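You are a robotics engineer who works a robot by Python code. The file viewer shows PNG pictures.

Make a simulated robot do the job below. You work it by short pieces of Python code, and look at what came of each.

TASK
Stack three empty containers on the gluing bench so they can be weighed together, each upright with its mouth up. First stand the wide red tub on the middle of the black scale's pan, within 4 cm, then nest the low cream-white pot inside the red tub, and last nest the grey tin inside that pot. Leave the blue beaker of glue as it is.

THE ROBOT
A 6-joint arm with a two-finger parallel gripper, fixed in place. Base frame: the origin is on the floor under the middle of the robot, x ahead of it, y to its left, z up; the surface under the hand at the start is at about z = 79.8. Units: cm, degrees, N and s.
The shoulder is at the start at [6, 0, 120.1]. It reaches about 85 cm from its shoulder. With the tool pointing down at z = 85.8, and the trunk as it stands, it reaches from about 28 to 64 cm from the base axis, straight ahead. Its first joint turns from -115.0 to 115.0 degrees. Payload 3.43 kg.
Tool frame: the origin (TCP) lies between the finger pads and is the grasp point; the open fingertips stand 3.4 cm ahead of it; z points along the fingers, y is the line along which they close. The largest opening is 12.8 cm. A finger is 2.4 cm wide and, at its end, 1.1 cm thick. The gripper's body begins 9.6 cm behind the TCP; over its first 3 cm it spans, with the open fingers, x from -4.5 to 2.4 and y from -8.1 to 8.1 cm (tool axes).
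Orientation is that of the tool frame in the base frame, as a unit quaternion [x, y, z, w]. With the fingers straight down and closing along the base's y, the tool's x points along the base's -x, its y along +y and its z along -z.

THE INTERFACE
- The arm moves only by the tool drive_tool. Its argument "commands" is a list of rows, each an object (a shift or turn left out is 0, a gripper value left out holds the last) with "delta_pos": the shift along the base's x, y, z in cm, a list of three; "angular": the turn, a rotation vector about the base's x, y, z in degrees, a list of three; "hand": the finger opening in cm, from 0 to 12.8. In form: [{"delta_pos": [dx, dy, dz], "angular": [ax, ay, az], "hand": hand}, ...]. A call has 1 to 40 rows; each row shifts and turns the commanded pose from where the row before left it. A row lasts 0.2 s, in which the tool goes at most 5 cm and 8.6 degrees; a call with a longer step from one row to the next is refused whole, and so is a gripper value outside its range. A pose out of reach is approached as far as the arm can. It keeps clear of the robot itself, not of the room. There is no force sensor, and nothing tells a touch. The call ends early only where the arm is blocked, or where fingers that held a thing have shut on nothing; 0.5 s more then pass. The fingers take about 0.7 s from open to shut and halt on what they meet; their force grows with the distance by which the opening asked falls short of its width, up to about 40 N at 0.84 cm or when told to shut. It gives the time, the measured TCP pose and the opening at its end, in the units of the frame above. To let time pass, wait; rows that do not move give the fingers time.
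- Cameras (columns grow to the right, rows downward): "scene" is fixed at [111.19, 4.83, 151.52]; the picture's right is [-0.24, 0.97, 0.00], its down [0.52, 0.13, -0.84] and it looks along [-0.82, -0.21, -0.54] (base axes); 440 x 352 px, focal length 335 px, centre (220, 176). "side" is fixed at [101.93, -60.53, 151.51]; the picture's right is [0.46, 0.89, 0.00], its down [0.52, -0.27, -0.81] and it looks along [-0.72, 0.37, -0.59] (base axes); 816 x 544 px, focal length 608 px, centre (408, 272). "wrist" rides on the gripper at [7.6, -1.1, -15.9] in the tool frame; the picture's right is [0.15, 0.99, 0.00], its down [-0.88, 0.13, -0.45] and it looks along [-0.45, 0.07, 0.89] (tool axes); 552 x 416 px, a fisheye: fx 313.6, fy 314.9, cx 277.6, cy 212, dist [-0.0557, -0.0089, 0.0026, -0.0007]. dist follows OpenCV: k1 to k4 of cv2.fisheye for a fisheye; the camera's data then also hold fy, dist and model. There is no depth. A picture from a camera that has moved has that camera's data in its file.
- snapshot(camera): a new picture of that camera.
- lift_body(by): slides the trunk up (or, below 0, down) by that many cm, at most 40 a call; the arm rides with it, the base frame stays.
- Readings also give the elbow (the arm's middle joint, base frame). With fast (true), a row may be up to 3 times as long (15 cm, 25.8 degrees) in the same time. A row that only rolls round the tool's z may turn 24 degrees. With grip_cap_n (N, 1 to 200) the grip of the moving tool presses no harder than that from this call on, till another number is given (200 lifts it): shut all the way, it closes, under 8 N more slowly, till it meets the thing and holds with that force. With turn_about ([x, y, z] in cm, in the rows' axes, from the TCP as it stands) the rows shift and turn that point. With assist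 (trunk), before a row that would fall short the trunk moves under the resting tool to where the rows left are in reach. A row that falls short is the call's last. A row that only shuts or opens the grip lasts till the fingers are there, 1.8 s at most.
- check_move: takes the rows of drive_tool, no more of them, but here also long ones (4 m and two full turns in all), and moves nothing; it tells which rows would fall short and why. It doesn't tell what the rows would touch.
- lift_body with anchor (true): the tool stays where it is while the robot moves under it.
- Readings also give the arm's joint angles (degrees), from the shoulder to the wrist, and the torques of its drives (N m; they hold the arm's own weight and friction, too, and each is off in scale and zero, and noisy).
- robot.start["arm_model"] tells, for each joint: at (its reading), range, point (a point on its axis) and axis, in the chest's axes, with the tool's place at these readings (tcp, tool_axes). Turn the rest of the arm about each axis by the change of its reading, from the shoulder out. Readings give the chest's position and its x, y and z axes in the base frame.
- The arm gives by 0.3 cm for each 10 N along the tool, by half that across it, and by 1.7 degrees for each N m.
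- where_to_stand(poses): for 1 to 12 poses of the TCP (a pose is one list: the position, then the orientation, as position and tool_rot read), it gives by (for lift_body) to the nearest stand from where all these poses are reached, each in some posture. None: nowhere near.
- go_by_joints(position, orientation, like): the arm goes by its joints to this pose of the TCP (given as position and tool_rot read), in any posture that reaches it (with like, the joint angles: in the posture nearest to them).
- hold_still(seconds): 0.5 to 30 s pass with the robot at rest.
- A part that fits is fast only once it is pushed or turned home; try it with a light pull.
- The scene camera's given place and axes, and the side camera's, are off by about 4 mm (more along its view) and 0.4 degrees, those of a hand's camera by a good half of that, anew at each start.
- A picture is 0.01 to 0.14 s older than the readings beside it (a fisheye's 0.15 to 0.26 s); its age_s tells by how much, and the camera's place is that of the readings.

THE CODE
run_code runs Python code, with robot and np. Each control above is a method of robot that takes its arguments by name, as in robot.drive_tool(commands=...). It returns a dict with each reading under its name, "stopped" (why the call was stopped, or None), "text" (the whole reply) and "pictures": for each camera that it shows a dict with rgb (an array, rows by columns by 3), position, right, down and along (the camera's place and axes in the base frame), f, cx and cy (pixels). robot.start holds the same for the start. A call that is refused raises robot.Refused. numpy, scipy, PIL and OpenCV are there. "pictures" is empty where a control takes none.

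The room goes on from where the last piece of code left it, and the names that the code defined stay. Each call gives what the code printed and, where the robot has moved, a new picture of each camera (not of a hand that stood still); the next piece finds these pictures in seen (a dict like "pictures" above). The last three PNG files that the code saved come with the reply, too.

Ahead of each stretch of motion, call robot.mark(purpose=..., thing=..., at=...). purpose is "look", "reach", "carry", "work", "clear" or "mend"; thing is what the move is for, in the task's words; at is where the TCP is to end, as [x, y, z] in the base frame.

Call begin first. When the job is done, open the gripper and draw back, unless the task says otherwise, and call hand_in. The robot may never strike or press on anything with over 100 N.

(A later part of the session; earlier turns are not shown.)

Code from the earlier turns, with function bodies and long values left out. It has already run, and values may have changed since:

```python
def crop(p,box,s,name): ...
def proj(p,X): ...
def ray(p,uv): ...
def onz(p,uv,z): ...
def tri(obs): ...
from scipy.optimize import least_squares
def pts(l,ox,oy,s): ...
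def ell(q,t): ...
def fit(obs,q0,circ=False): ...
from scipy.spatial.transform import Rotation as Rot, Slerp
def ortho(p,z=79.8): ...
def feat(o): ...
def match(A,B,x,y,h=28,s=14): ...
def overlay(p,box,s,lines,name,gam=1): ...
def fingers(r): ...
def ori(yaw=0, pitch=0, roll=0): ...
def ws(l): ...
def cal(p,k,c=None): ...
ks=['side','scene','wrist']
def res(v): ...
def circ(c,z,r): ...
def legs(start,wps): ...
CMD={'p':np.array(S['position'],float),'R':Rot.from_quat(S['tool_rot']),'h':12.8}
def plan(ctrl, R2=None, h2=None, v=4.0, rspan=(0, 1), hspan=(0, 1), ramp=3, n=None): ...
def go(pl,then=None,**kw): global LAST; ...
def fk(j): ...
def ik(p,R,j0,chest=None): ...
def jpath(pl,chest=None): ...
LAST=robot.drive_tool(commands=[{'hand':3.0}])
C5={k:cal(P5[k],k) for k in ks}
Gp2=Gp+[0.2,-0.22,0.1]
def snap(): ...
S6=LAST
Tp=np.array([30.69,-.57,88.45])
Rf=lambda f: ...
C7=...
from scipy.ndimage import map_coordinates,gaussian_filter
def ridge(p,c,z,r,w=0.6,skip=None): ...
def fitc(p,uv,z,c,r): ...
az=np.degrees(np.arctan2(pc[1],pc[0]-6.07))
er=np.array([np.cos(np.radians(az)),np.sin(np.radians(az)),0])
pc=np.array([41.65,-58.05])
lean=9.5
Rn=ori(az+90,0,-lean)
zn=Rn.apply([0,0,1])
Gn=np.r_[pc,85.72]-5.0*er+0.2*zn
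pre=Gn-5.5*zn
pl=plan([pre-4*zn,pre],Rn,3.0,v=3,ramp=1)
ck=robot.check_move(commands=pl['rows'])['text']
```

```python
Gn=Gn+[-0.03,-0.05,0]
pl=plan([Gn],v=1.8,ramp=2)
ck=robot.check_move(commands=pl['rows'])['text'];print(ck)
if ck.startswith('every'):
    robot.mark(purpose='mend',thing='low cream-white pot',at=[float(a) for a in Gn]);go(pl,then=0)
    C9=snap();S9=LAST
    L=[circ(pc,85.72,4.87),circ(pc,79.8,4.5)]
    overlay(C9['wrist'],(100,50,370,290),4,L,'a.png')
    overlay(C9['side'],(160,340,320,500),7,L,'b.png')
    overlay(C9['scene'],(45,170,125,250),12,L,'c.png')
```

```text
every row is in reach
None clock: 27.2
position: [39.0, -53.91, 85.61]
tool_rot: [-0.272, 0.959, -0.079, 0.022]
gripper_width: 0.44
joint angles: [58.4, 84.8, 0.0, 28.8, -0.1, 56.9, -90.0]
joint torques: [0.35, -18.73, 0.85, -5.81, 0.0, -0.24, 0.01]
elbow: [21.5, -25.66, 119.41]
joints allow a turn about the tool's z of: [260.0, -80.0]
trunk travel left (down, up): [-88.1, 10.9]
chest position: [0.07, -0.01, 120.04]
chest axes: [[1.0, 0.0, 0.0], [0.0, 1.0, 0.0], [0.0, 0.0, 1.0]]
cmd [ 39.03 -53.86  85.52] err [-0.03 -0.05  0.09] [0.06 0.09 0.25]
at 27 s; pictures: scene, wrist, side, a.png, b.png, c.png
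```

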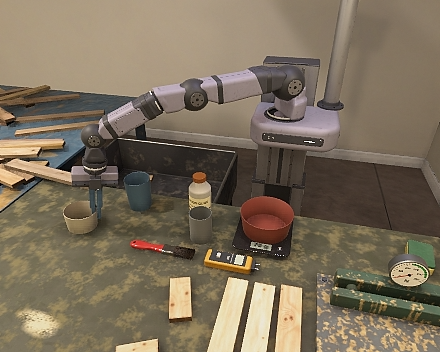

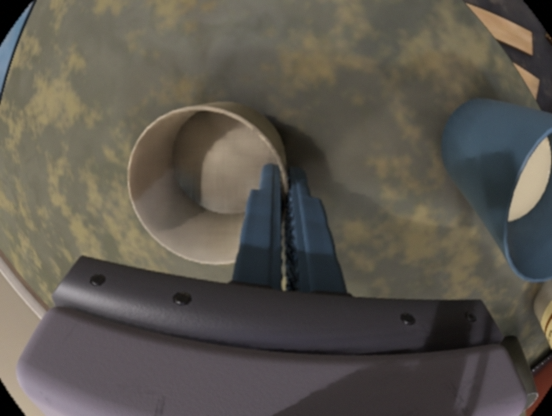

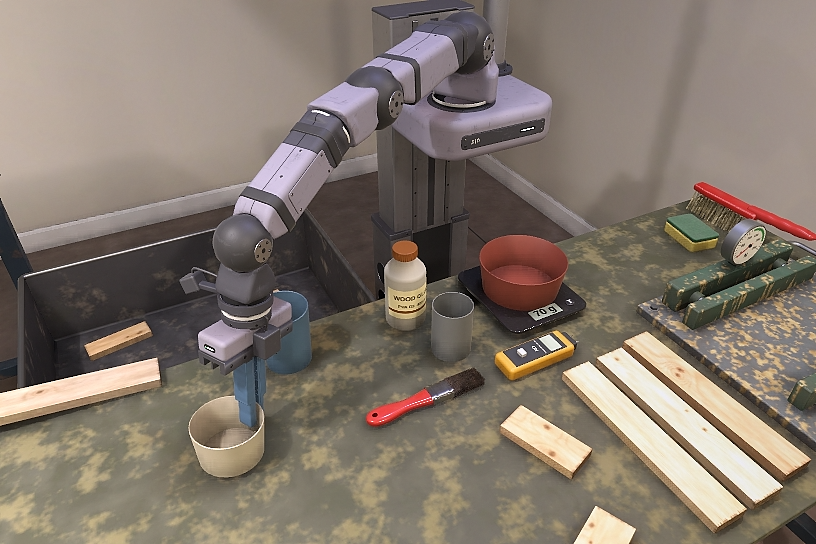

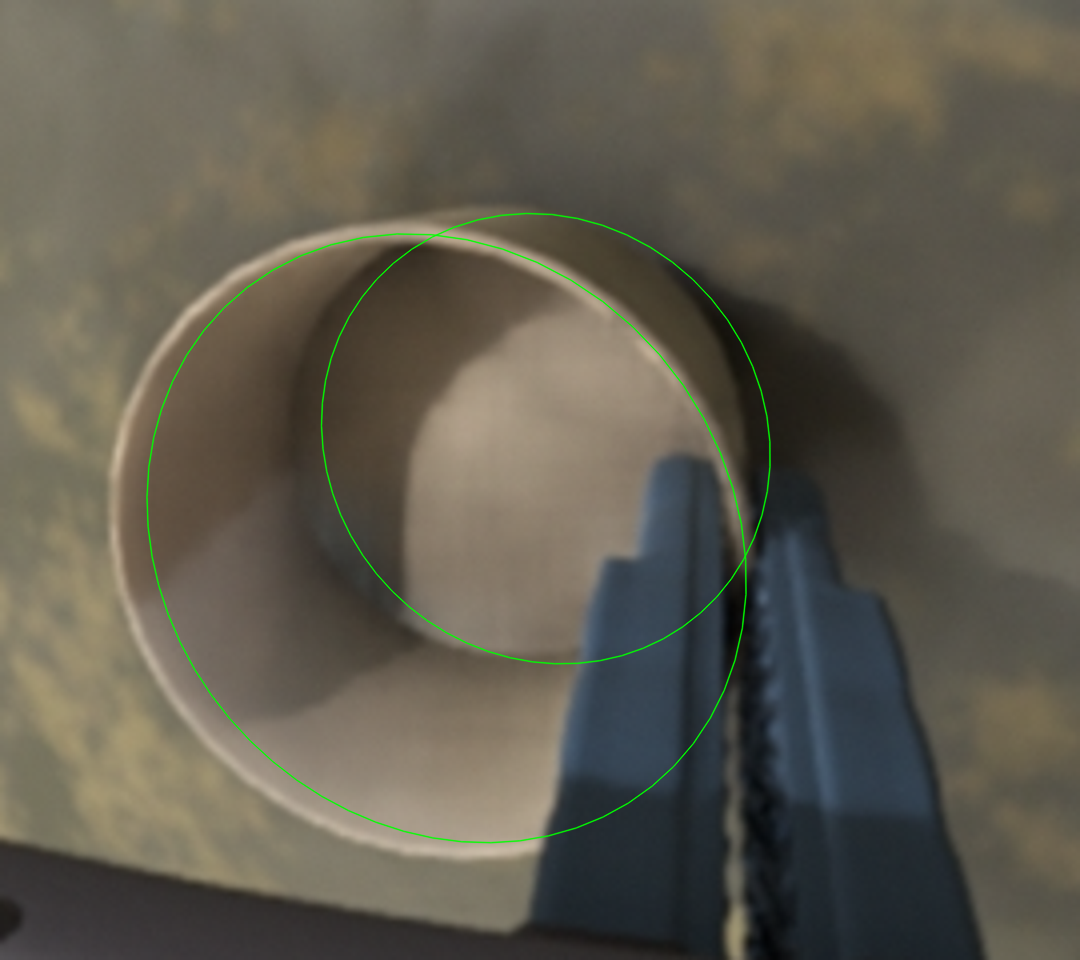

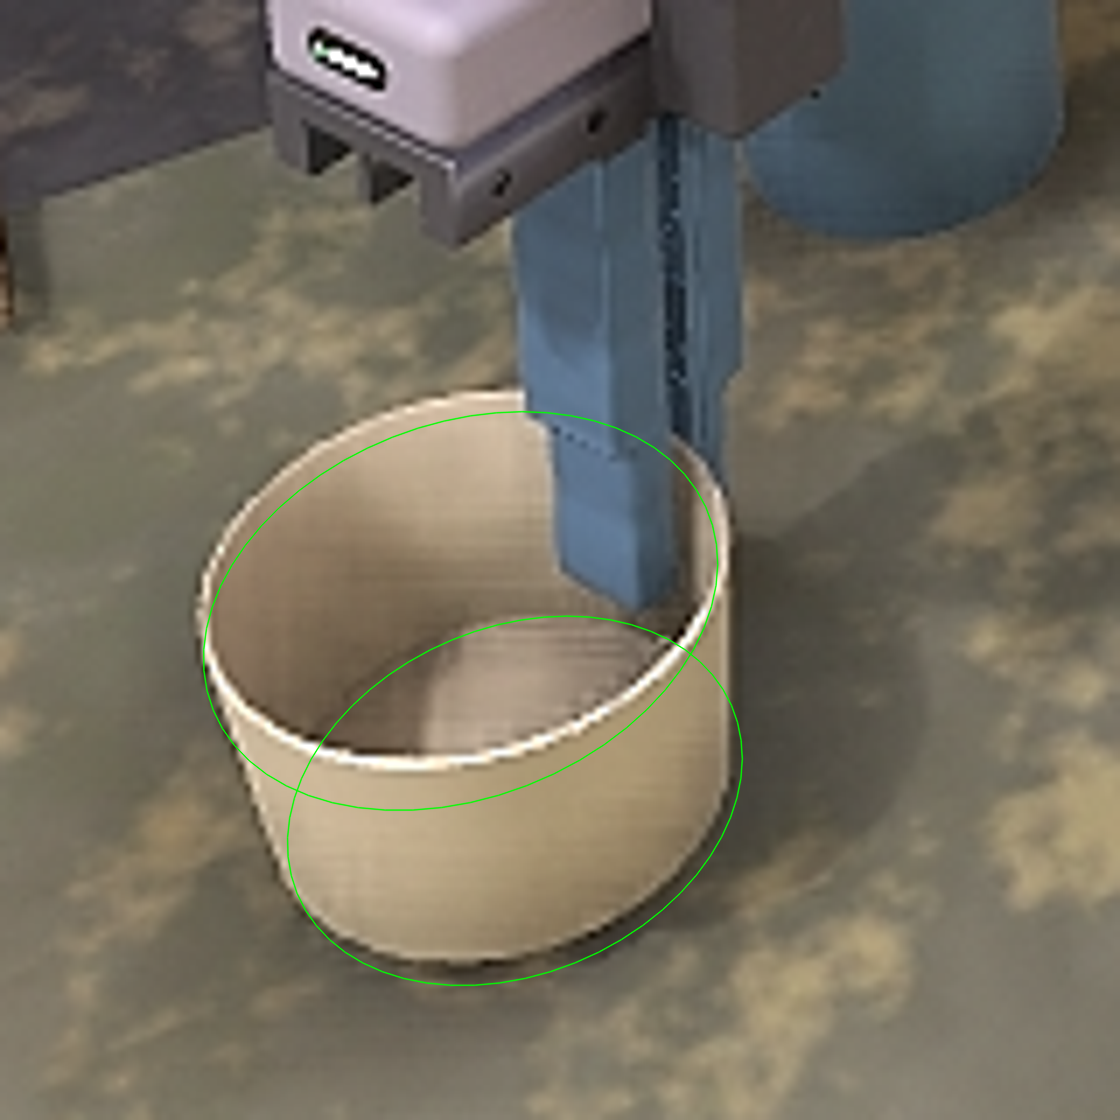

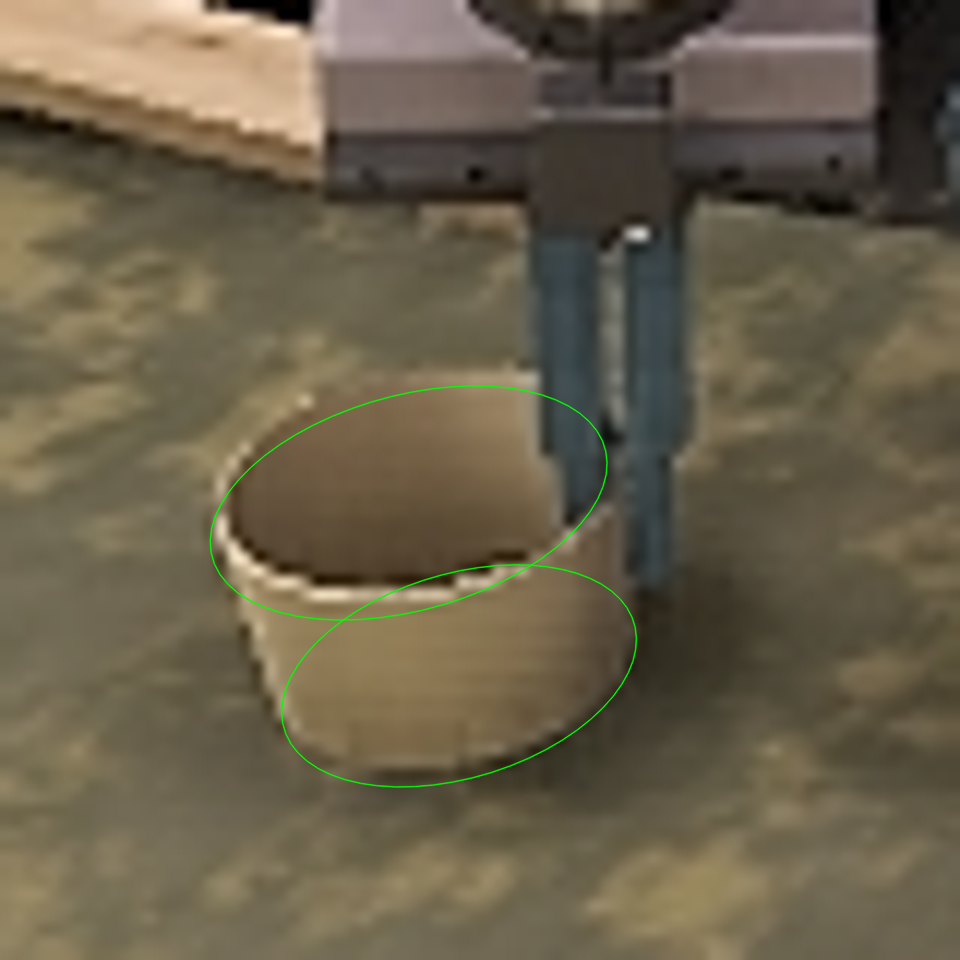

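```python
def fit3(obs,c0,r=4.87):
    def res(q):
        n=np.array([q[3],q[4],1]);n/=np.linalg.norm(n);out=[]
        for p,uv in obs:
            for w in uv:
                o,d=ray(p,w);X=o+d*((q[:3]-o)@n)/(d@n);out.append(np.linalg.norm(X-q[:3])-r)
        return out
    o=least_squares(res,[*c0,0,0],loss='soft_l1',f_scale=.1);n=np.r_[o.x[3:],1];return o.x[:3],n/np.linalg.norm(n),np.std(o.fun)
obs=[(C9['wrist'],pts([(114,490),(135,395),(190,312),(290,245),(400,227),(520,255),(640,335),(720,455),(510,852),(400,848),(290,805),(190,715),(135,610)],100,50,4)),
(C9['side'],pts([(203,610),(230,530),(310,450),(400,408),(500,395),(700,462),(725,520),(715,595),(670,665),(570,733),(430,765),(310,748),(225,685)],160,340,7)),
(C9['scene'],pts([(220,515),(240,460),(307,402),(260,575),(340,595),(430,592),(520,565),(585,520)],45,170,12))]
c9,n9,e=fit3(obs,[*pc,86.2]);print(c9,n9,e,'tilt radial',np.degrees(n9@er),'tang',np.degrees(n9@np.cross([0,0,1],er)))
Rl=ori(az+90,0,-4.0)
up=Gn+[0.0,1.8,4.0]
pl=plan([Gn+[0,0.4,2.5],up],ori(az+90,0,-7.5),v=1.8,ramp=1,rspan=(.2,1))
jpath(pl);ck=robot.check_move(commands=pl['rows'])['text'];print(ck)
if ck.startswith('every'):
    robot.mark(purpose='carry',thing='low cream-white pot',at=[33.0,3.4,87.6]);go(pl)
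```

```text
[ 41.49 -57.85  86.34] [-0.03  0.1   0.99] 0.12714566668788474 tilt radial -5.660915949404683 tang 1.2255363851945524
[ 39.03 -53.72  86.25] [ 58.  82.  -0.  32.  -0.  56. -90.] 0.0
[ 39.03 -53.26  87.66] [ 58.  79.   0.  35.  -0.  56. -90.] 0.0
[ 39.03 -52.53  88.95] [ 58.  76.  -0.  39.  -0.  57. -89.] 0.0
[ 39.03 -52.06  89.52] [ 58.  75.  -0.  41.  -0.  57. -89.] 0.0
every row is in reach
None clock: 28.4
position: [38.98, -52.07, 89.66]
tool_rot: [-0.271, 0.96, -0.063, 0.019]
gripper_width: 0.44
joint angles: [57.7, 74.7, 0.0, 41.1, 0.2, 56.6, -89.3]
joint torques: [0.17, -17.7, 0.81, -5.98, -0.01, -0.18, -0.02]
elbow: [21.97, -24.98, 124.58]
joints allow a turn about the tool's z of: [260.0, -80.0]
trunk travel left (down, up): [-88.1, 10.9]
chest position: [0.07, 0.0, 120.04]
chest axes: [[1.0, 0.0, 0.0], [0.0, 1.0, -0.0001], [0.0, 0.0001, 1.0]]
cmd [ 39.03 -52.06  89.52] err [-0.05 -0.01  0.14] [ 0.03 -0.14  0.12]
at 28 s; pictures: scene, wrist, side
```

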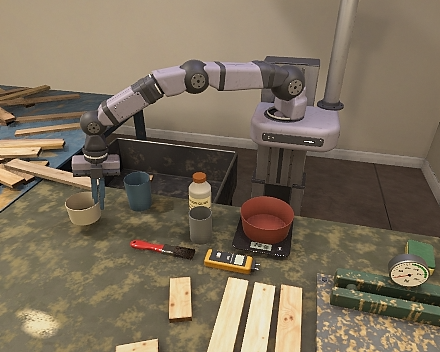

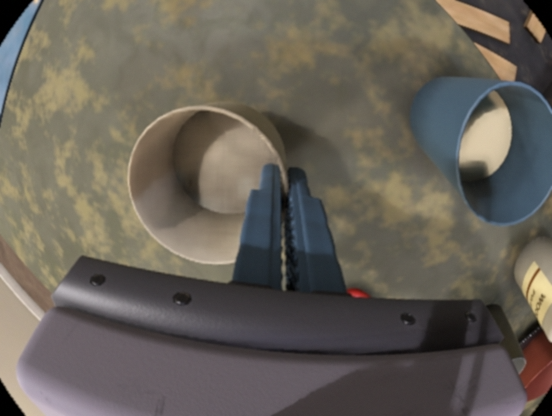

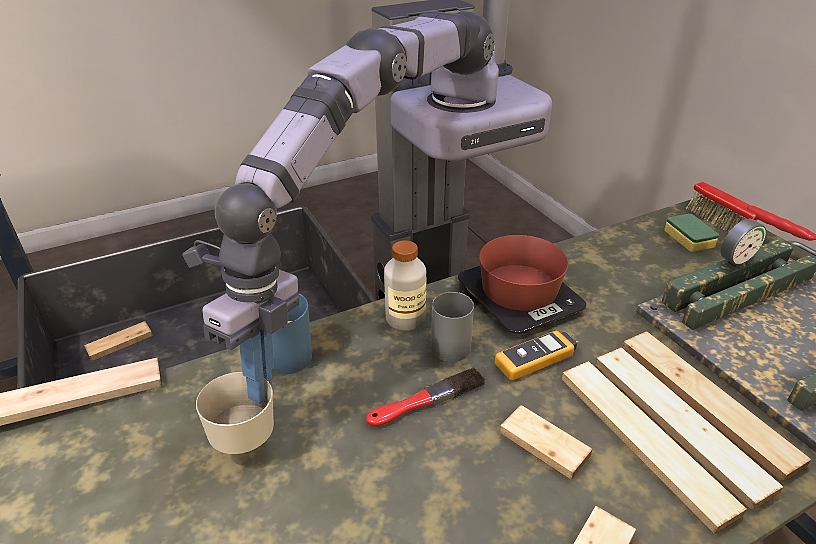

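```python
R9=Rot.from_quat(S9['tool_rot']);ct=R9.inv().apply(c9-S9['position']);nt=R9.inv().apply(n9);print(ct,nt)
Rq=ori(-20,0,-4.0);print('residual tilt',np.degrees(Rq.apply(nt)[:2]))
Tp=np.array([30.6,-.85,81.6+.22+5.92])-Rq.apply(ct);print(Tp)
pl=plan([up+[1.5,5,9],(42.5,-20,99.5),Tp+[0,0,12],Tp+[0,0,2.5]],Rq,v=3.5,rspan=(0,.8))
jpath(pl);ck=robot.check_move(commands=pl['rows']+[{'delta_pos':[0,0,-2.7]}])['text'];print(ck)
if ck.startswith('every'):
    robot.mark(purpose='carry',thing='low cream-white pot',at=[float(a) for a in Tp]);go(pl)
    C10=snap();S10=LAST
    L=[circ((30.6,-.85),87.74+2.5,4.87),circ((30.6,-.85),81.82+2.5,4.5),circ((30.6,-.85),88.1,7.88)]
    overlay(C10['wrist'],(70,30,380,310),4,L,'a.png')
    overlay(C10['side'],(450,200,600,345),7,L,'b.png')
    overlay(C10['scene'],(220,170,320,265),10,L,'c.png')
```

```text
[-0.05 -4.71  0.05] [-0.02 -0.07 -1.  ]
residual tilt [ 1.22 -0.17]
[32.16  3.59 87.46]
[ 39.16 -51.63  90.27] [ 57.  73.   0.  44.  -0.  56. -88.] 0.0
[ 39.41 -50.65  91.68] [ 56.  69.   0.  49.  -1.  55. -85.] 0.0
[ 39.77 -48.91  93.6 ] [ 55.  63.  -0.  56.  -1.  54. -81.] 0.0
[ 40.23 -46.18  95.69] [ 53.  57.   0.  65.  -2.  52. -75.] 0.0
[ 40.63 -43.08  97.22] [ 50.  51.   0.  73.  -3.  50. -68.] 0.0
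[ 40.99 -39.77  98.23] [ 47.  46.   0.  80.  -3.  48. -61.] 0.0
[ 41.3  -36.35  98.81] [ 44.  42.   0.  87.  -4.  46. -54.] 0.0
[ 41.56 -32.88  99.03] [ 41.  38.  -0.  93.  -5.  44. -47.] 0.0
[ 41.67 -29.41  99.15] [ 37.  35.  -0.  98.  -6.  42. -39.] 0.0
[ 41.57 -25.93  99.25] [ 34.  32.  -0. 104.  -6.  41. -32.] 0.0
[ 41.26 -22.46  99.33] [ 30.  29.   0. 109.  -7.  40. -24.] 0.0
[ 40.71 -19.02  99.4 ] [ 26.  26.  -0. 113.  -7.  38. -16.] 0.0
[ 39.93 -15.63  99.44] [ 22.  23.   0. 118.  -8.  37.  -8.] 0.0
[ 38.92 -12.29  99.47] [ 17.  21.  -0. 123.  -8.  36.  -0.] 0.0
[37.69 -9.04 99.48] [ 13.  18.   0. 127.  -8.  35.   8.] 0.0
[36.3  -5.85 99.37] [  8.  16.  -0. 131.  -7.  34.  16.] 0.0
[34.92 -2.71 98.78] [  2.  14.   0. 134.  -7.  33.  24.] 0.0
[33.64  0.21 97.41] [ -4.  15.   0. 137.  -8.  29.  30.] 0.0
[32.67  2.44 94.96] [ -9.  19.  -0. 139.  -9.  24.  37.] 0.0
[32.27  3.33 92.55] [-11.  24.   0. 139. -11.  19.  41.] 0.0
[32.17  3.56 90.83] [-11.  28.   0. 139. -13.  15.  44.] 0.0
[32.16  3.59 89.96] [-11.  30.  -0. 139. -15.  14.  45.] 0.0
every row is in reach
None clock: 33.2
position: [32.14, 3.64, 90.02]
tool_rot: [0.174, 0.984, -0.033, -0.007]
gripper_width: 0.43
joint angles: [-10.8, 30.0, 0.0, 138.6, -13.7, 13.8, 44.1]
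joint torques: [0.78, -9.56, 0.51, -1.84, 0.11, 0.02, -0.05]
elbow: [23.63, 3.82, 143.88]
joints allow a turn about the tool's z of: [130.0, -220.0]
trunk travel left (down, up): [-88.1, 10.9]
chest position: [0.08, -0.01, 120.04]
chest axes: [[1.0, 0.0, -0.0001], [0.0, 1.0, 0.0], [0.0001, 0.0, 1.0]]
cmd [32.16  3.59 89.96] err [-0.02  0.05  0.06] [ 0.17  0.08 -0.06]
at 33 s; pictures: scene, wrist, side, a.png, b.png, c.png
```

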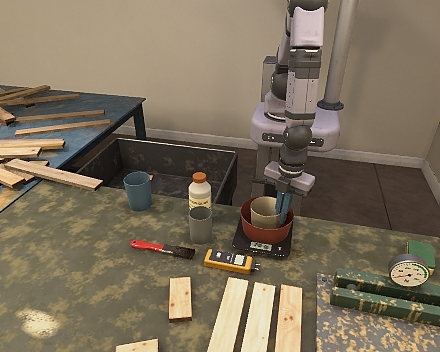

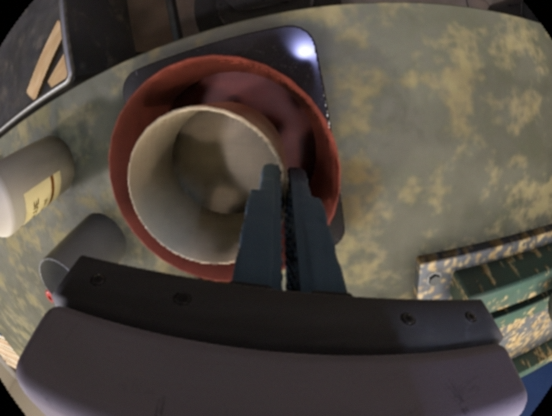

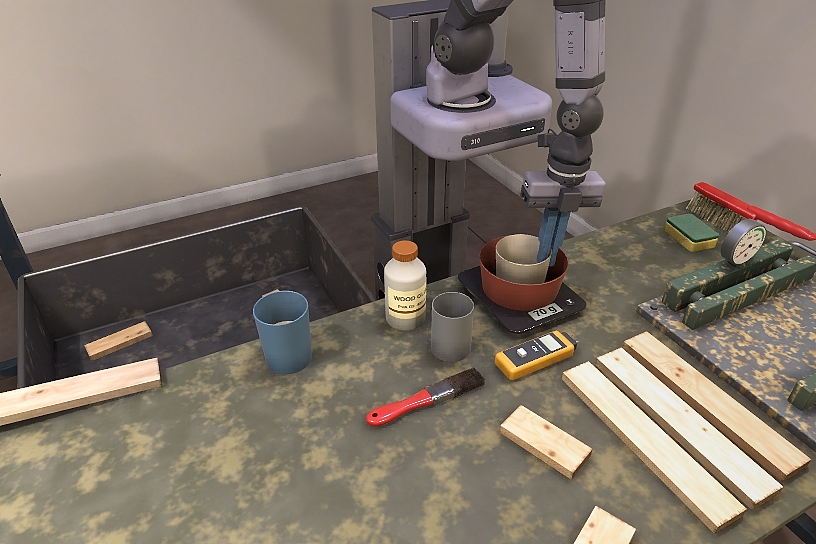

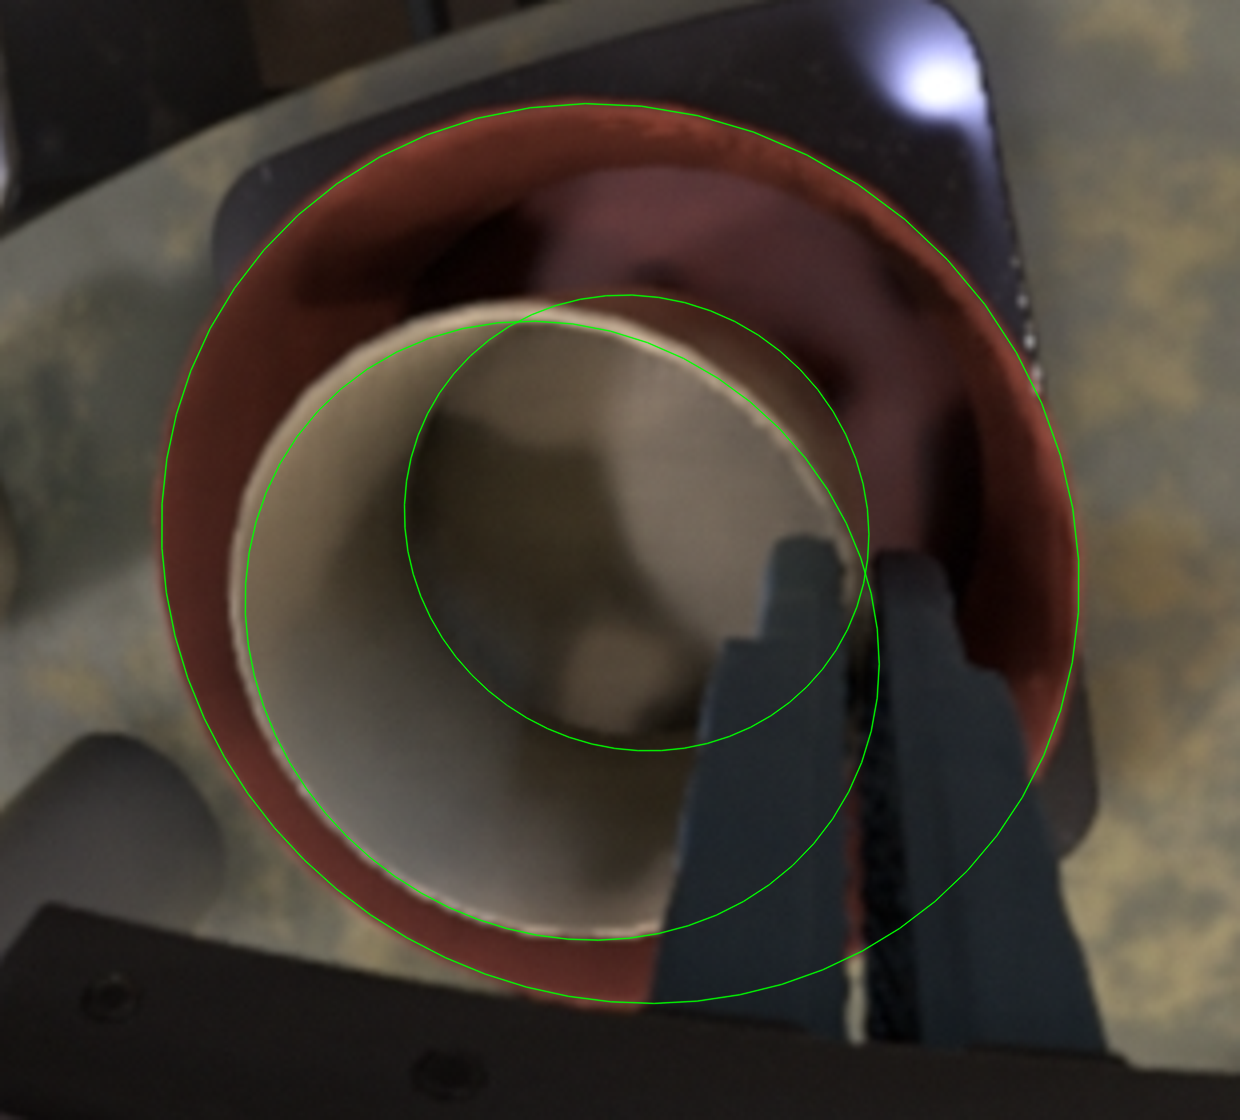

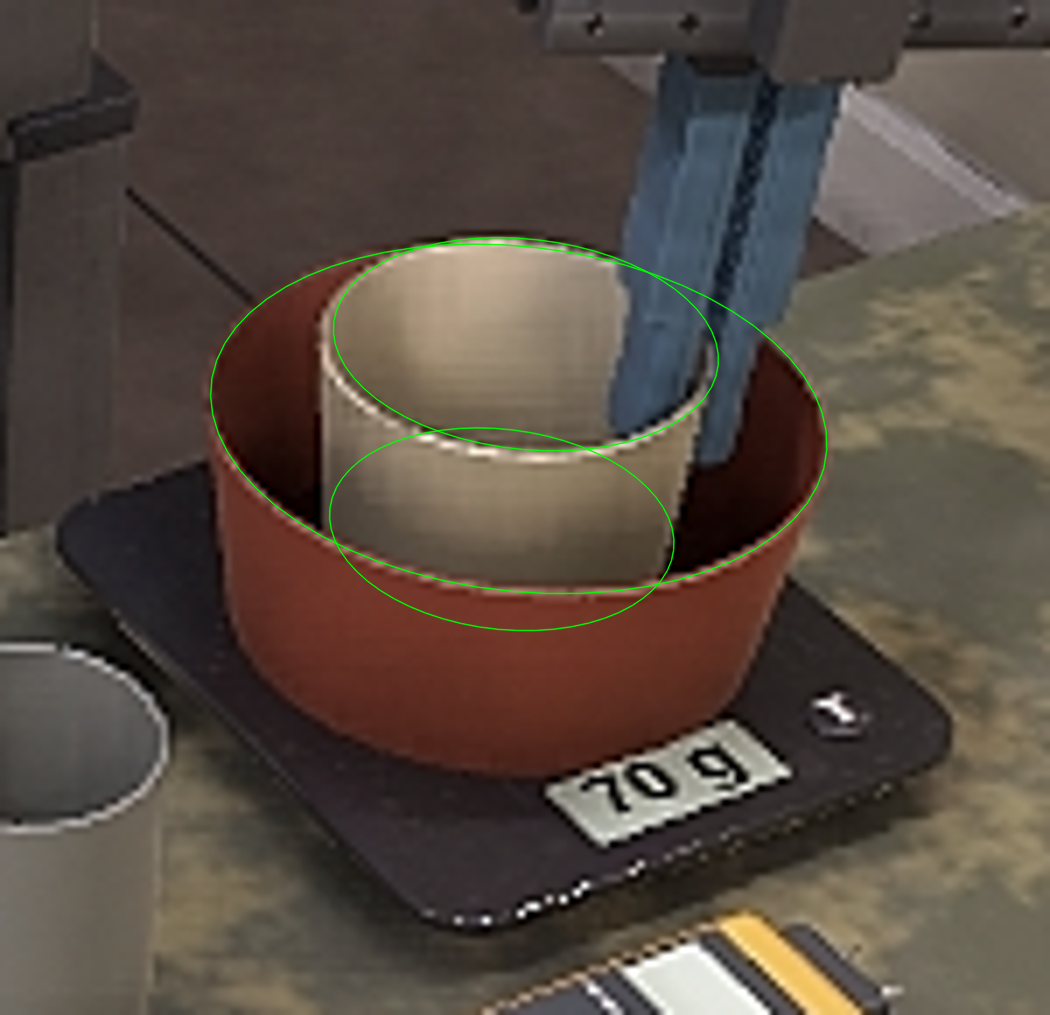

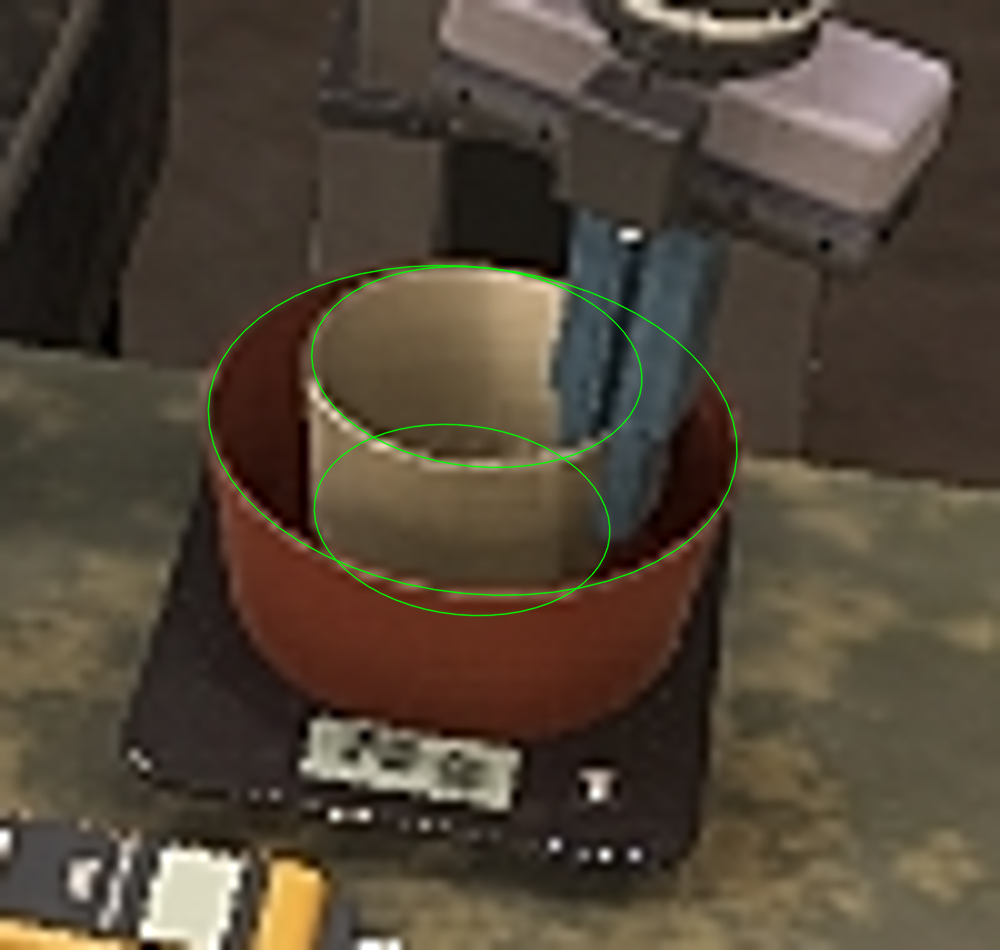

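```python
Tp2=np.array([32.2,3.68,87.62])
robot.mark(purpose='carry',thing='low cream-white pot',at=[float(a) for a in Tp2])
go(plan([Tp2],v=0.8,ramp=2))
C11=snap()
L=[circ((30.6,-.9),87.74,4.87),circ((30.6,-.85),88.1,7.88)]
overlay(C11['side'],(450,200,600,345),7,L,'b.png')
```

```text
None clock: 34.3
position: [32.18, 3.61, 87.88]
tool_rot: [0.174, 0.984, -0.038, -0.007]
gripper_width: 0.45
joint angles: [-11.4, 34.9, 0.0, 137.3, -20.1, 10.8, 51.2]
joint torques: [-0.19, -8.81, 0.74, -1.63, -0.07, -0.27, 0.07]
elbow: [25.59, 3.87, 142.27]
joints allow a turn about the tool's z of: [120.0, -220.0]
trunk travel left (down, up): [-88.1, 10.9]
chest position: [0.05, -0.01, 120.05]
chest axes: [[1.0, 0.0, 0.0002], [0.0, 1.0, 0.0], [-0.0002, 0.0, 1.0]]
cmd [32.2   3.68 87.62] err [-0.02 -0.07  0.26] [-0.39  0.18 -0.06]
at 34 s; pictures: scene, wrist, side, b.png
```

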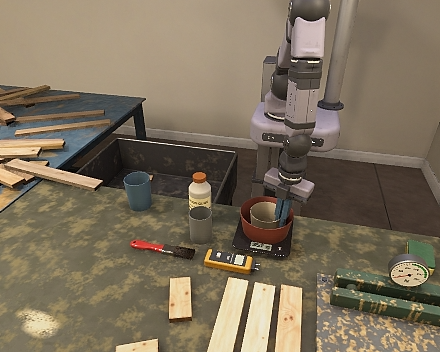

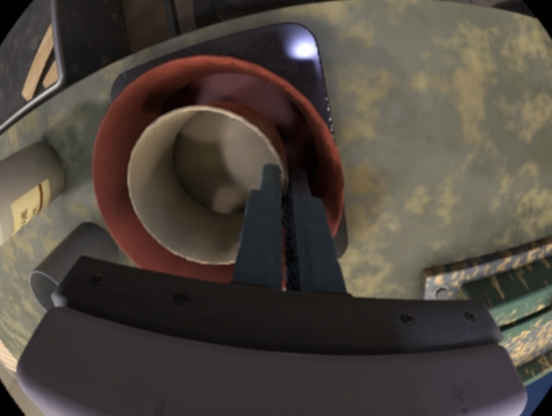

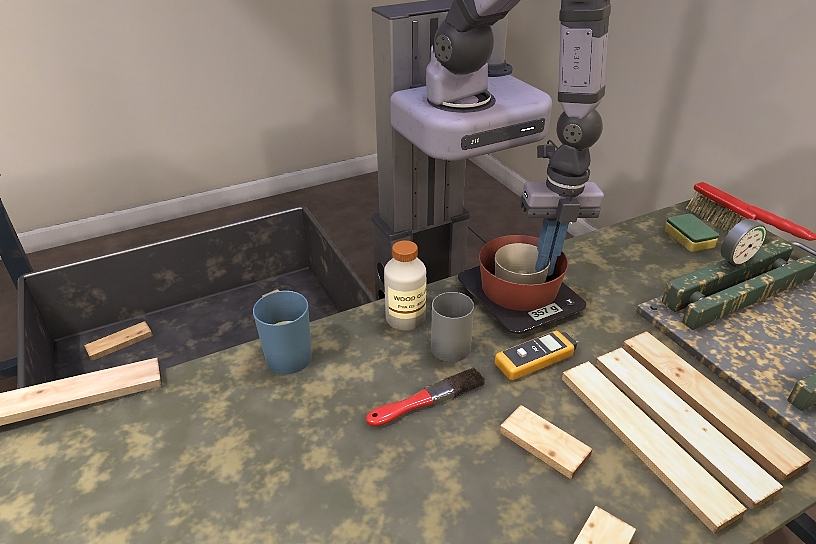

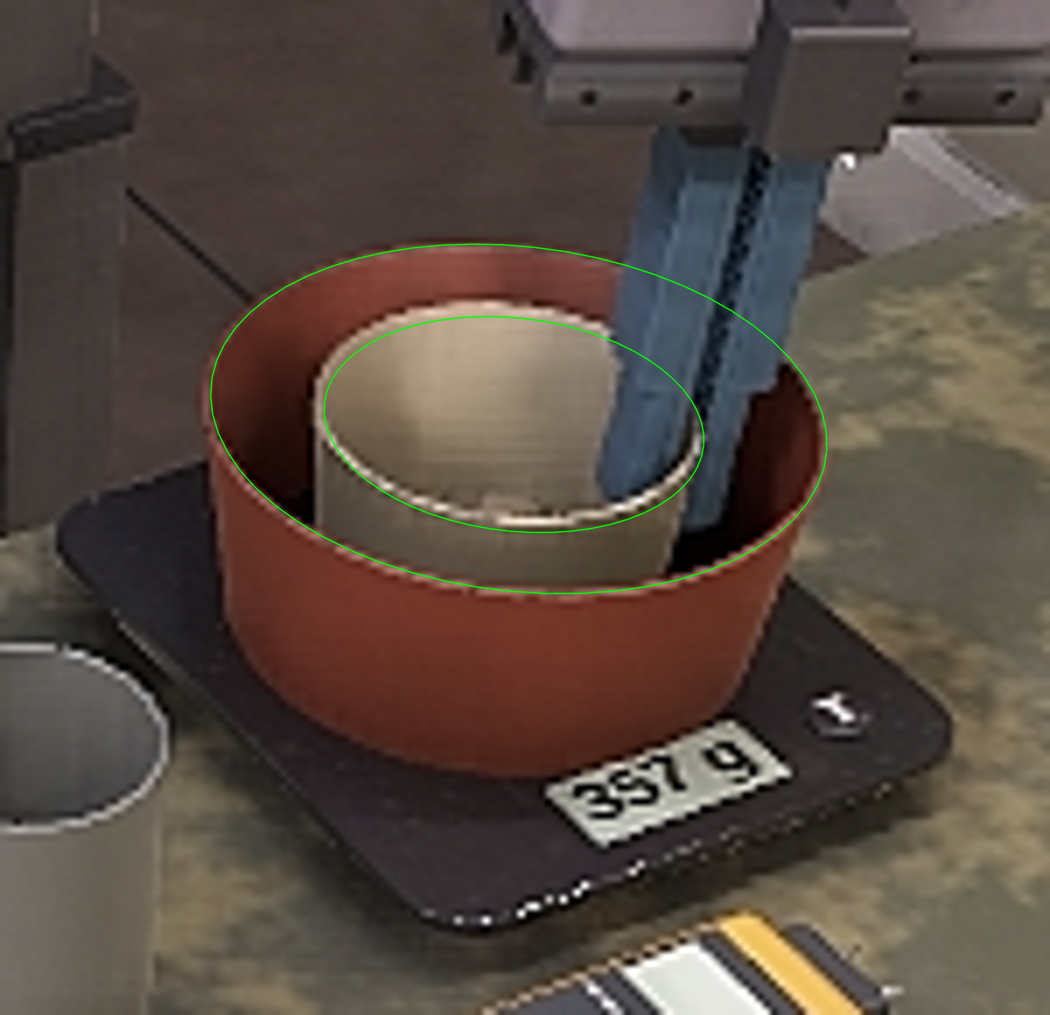

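```python
zq=Rq.apply([0,0,1]);Rv=ori(-20);e70=np.array([np.cos(np.radians(70)),np.sin(np.radians(70)),0])
tc=np.array([37.3,-19.68]);Gt=np.r_[tc,89.6]+3.15*e70;pre=Gt+[0,0,5]
CMD['h']=1.9
pl=plan([Tp2-11*zq,pre+[0,0,4.5],pre],Rv,2.8,v=3.5,rspan=(.2,.8),hspan=(.3,.5))
print(pl['path']);ck=robot.check_move(commands=pl['rows'])['text'];print(ck)
if ck.startswith('every'):
    robot.mark(purpose='clear',thing='low cream-white pot',at=[float(a) for a in Tp2-6*zq])
    print(robot.drive_tool(commands=[{'hand':1.9}])['gripper_width'])
    robot.mark(purpose='reach',thing='grey tin',at=[float(a) for a in Gt]);go(pl)
    C12=snap();S12=LAST
    for k in ks: print(k,'tin',fitc(C12[k],ridge(C12[k],tc,89.22,3.3),89.22,tc,3.3),'pot',fitc(C12[k],ridge(C12[k],(30.5,-1),88.0,4.87),88.0,(30.5,-1),4.87))
    L=[circ(tc,89.22,3.3),circ(tc,79.8,3.3),circ((30.5,-1),88.0,4.87)]+fingers(LAST)
    overlay(C12['wrist'],(150,40,552,290),4,L,'a.png')
    overlay(C12['side'],(410,200,600,370),6,L,'b.png')
```

```text
[[ 32.22   3.72  88.47]
 [ 32.31   3.69  90.17]
 [ 32.53   3.27  92.67]
 [ 33.07   1.8   95.66]
 [ 33.87  -0.77  97.7 ]
 [ 34.78  -3.89  98.65]
 [ 35.7   -7.15  98.86]
 [ 36.61 -10.42  98.72]
 [ 37.51 -13.63  98.08]
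 [ 38.11 -15.77  96.87]
 [ 38.35 -16.62  95.44]
 [ 38.38 -16.72  94.6 ]]
every row is in reach
1.96
None clock: 37.8
position: [38.45, -16.69, 94.66]
tool_rot: [0.173, 0.985, -0.001, -0.001]
gripper_width: 2.76
joint angles: [27.2, 30.2, 0.0, 118.9, -0.5, 30.9, -6.8]
joint torques: [-0.13, -11.17, 0.52, -3.3, -0.12, -0.13, 0.03]
elbow: [21.89, -8.35, 144.01]
joints allow a turn about the tool's z of: [180.0, -160.0]
trunk travel left (down, up): [-88.1, 10.9]
chest position: [0.07, -0.01, 120.04]
chest axes: [[1.0, 0.0, 0.0], [0.0, 1.0, 0.0], [0.0, 0.0, 1.0]]
cmd [ 38.38 -16.72  94.6 ] err [0.07 0.03 0.06] [-0.09  0.13  0.08]
side tin [ 37.29 -19.74   3.31] pot [30.51 -0.96  4.8 ]
scene tin [ 37.17 -19.9    3.44] pot [30.55 -0.88  4.76]
wrist tin [ 37.46 -19.83   3.3 ] pot [30.59 -0.91  4.89]
at 38 s; pictures: scene, wrist, side, a.png, b.png
```

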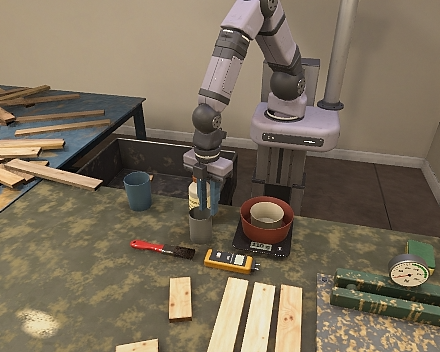

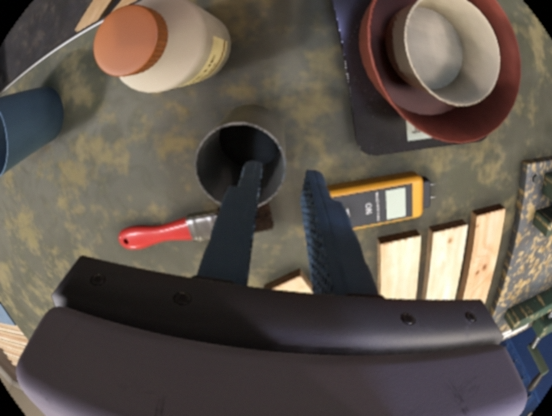

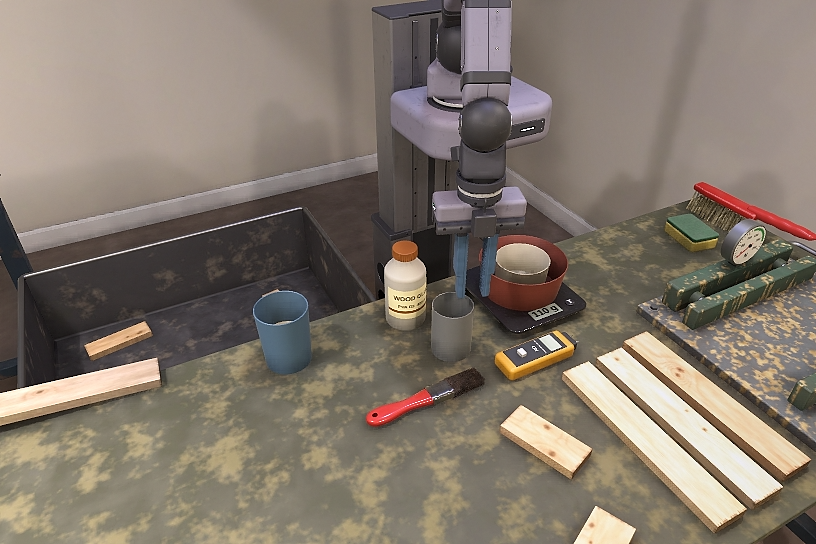

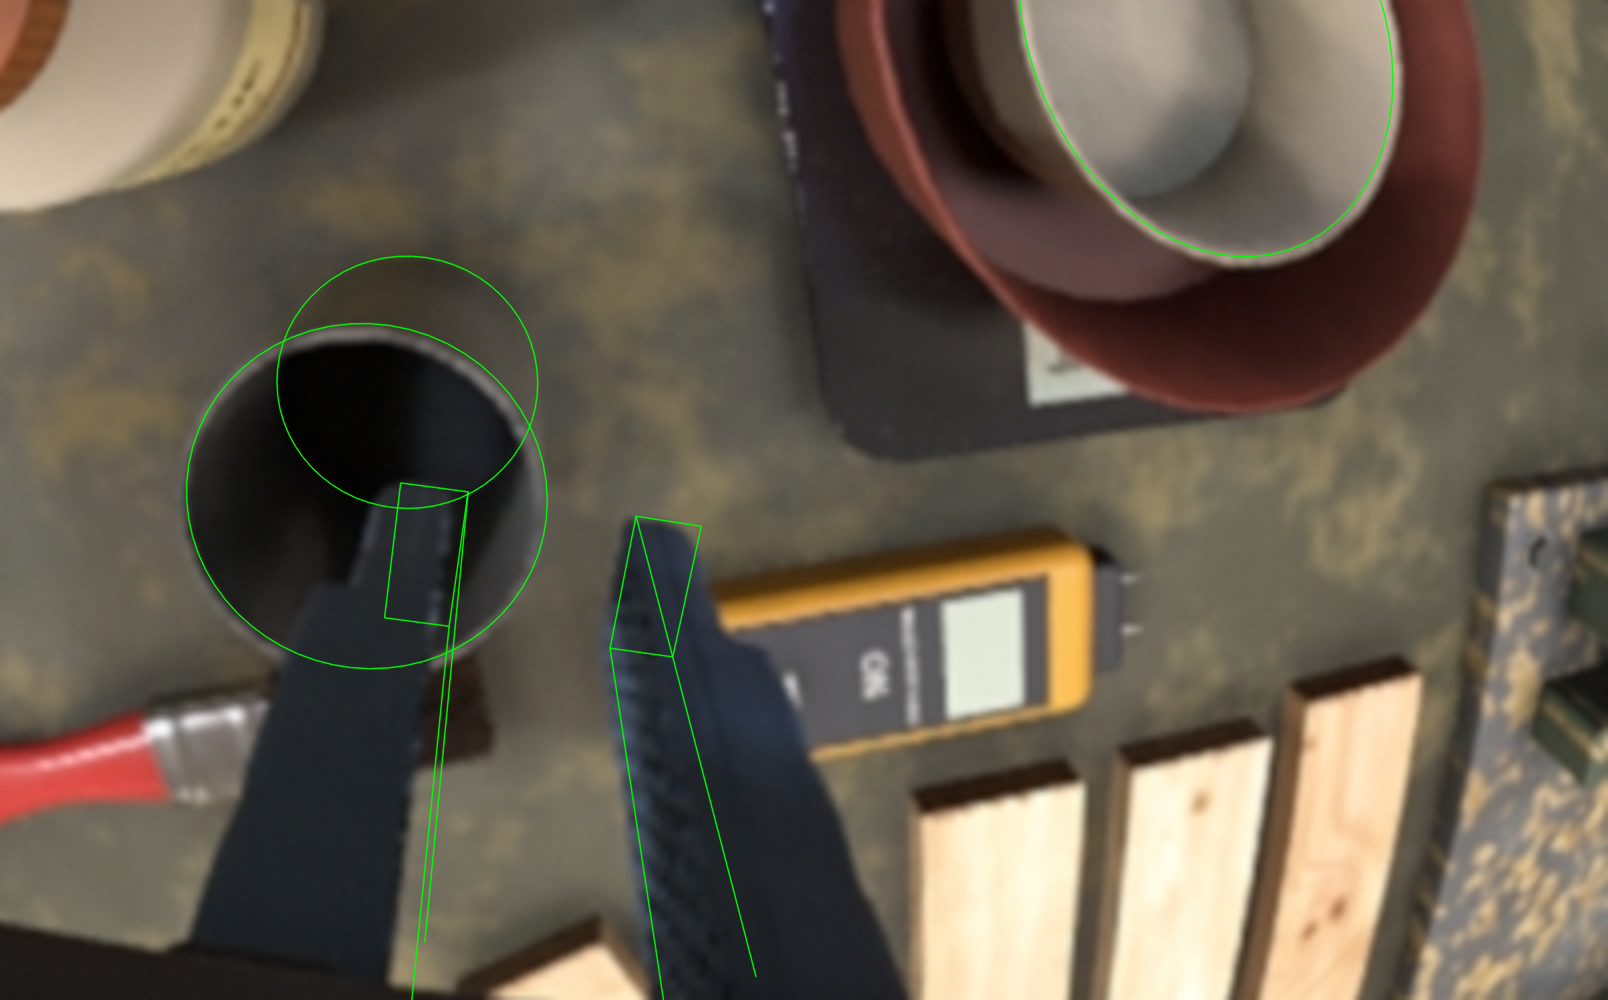

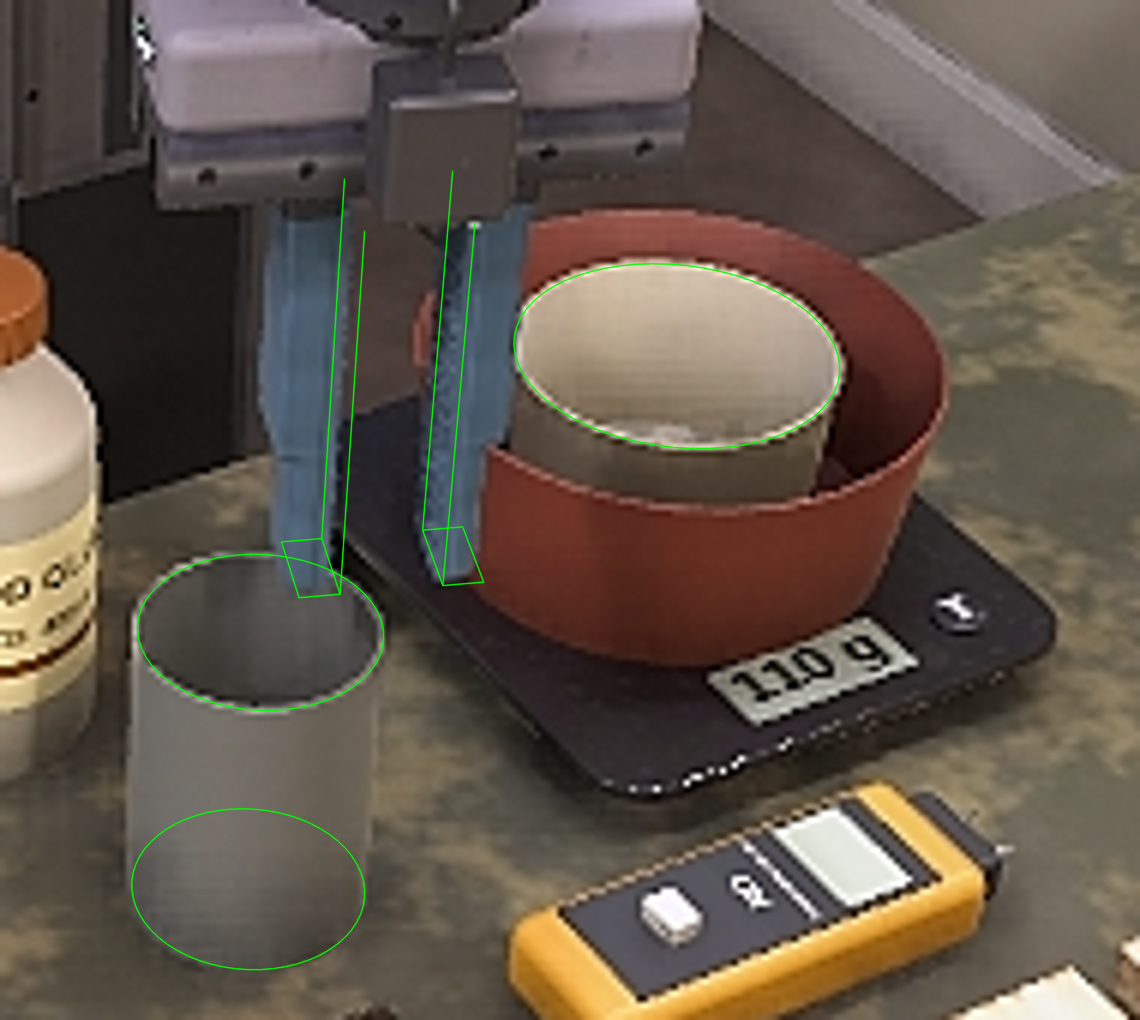

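```python
Gt=Gt+[0.1,0.05,-0.1]
robot.mark(purpose='reach',thing='grey tin',at=[float(a) for a in Gt])
go(plan([Gt],v=1.8,ramp=2),then=0)
C13=snap();S13=LAST;tc=np.array([37.35,-19.75])
for k in ks: print(k,'tin',fitc(C13[k],ridge(C13[k],tc,89.22,3.3),89.22,tc,3.3))
L=[circ(tc,89.22,3.3),circ(tc,79.8,3.35)]
overlay(C13['wrist'],(130,60,400,290),4,L,'a.png',.6)
overlay(C13['side'],(400,250,520,380),8,L,'b.png')
```

```text
None clock: 39.5
position: [38.39, -16.76, 89.56]
tool_rot: [0.173, 0.985, 0.001, 0.002]
gripper_width: 0.51
joint angles: [27.2, 38.5, 0.0, 118.3, 0.2, 23.1, -7.5]
joint torques: [0.47, -11.29, 0.73, -3.12, -0.02, -0.06, 0.01]
elbow: [24.94, -9.81, 141.4]
joints allow a turn about the tool's z of: [180.0, -160.0]
trunk travel left (down, up): [-88.1, 10.9]
chest position: [0.07, -0.01, 120.04]
chest axes: [[1.0, 0.0, 0.0], [0.0, 1.0, 0.0], [0.0, 0.0, 1.0]]
cmd [ 38.48 -16.67  89.5 ] err [-0.09 -0.09  0.06] [ 0.07 -0.25  0.08]
side tin [ 37.1  -19.58   3.31]
scene tin [ 37.07 -19.82   3.31]
wrist tin [ 37.37 -19.72   3.34]
at 40 s; pictures: scene, wrist, side, a.png, b.png
```

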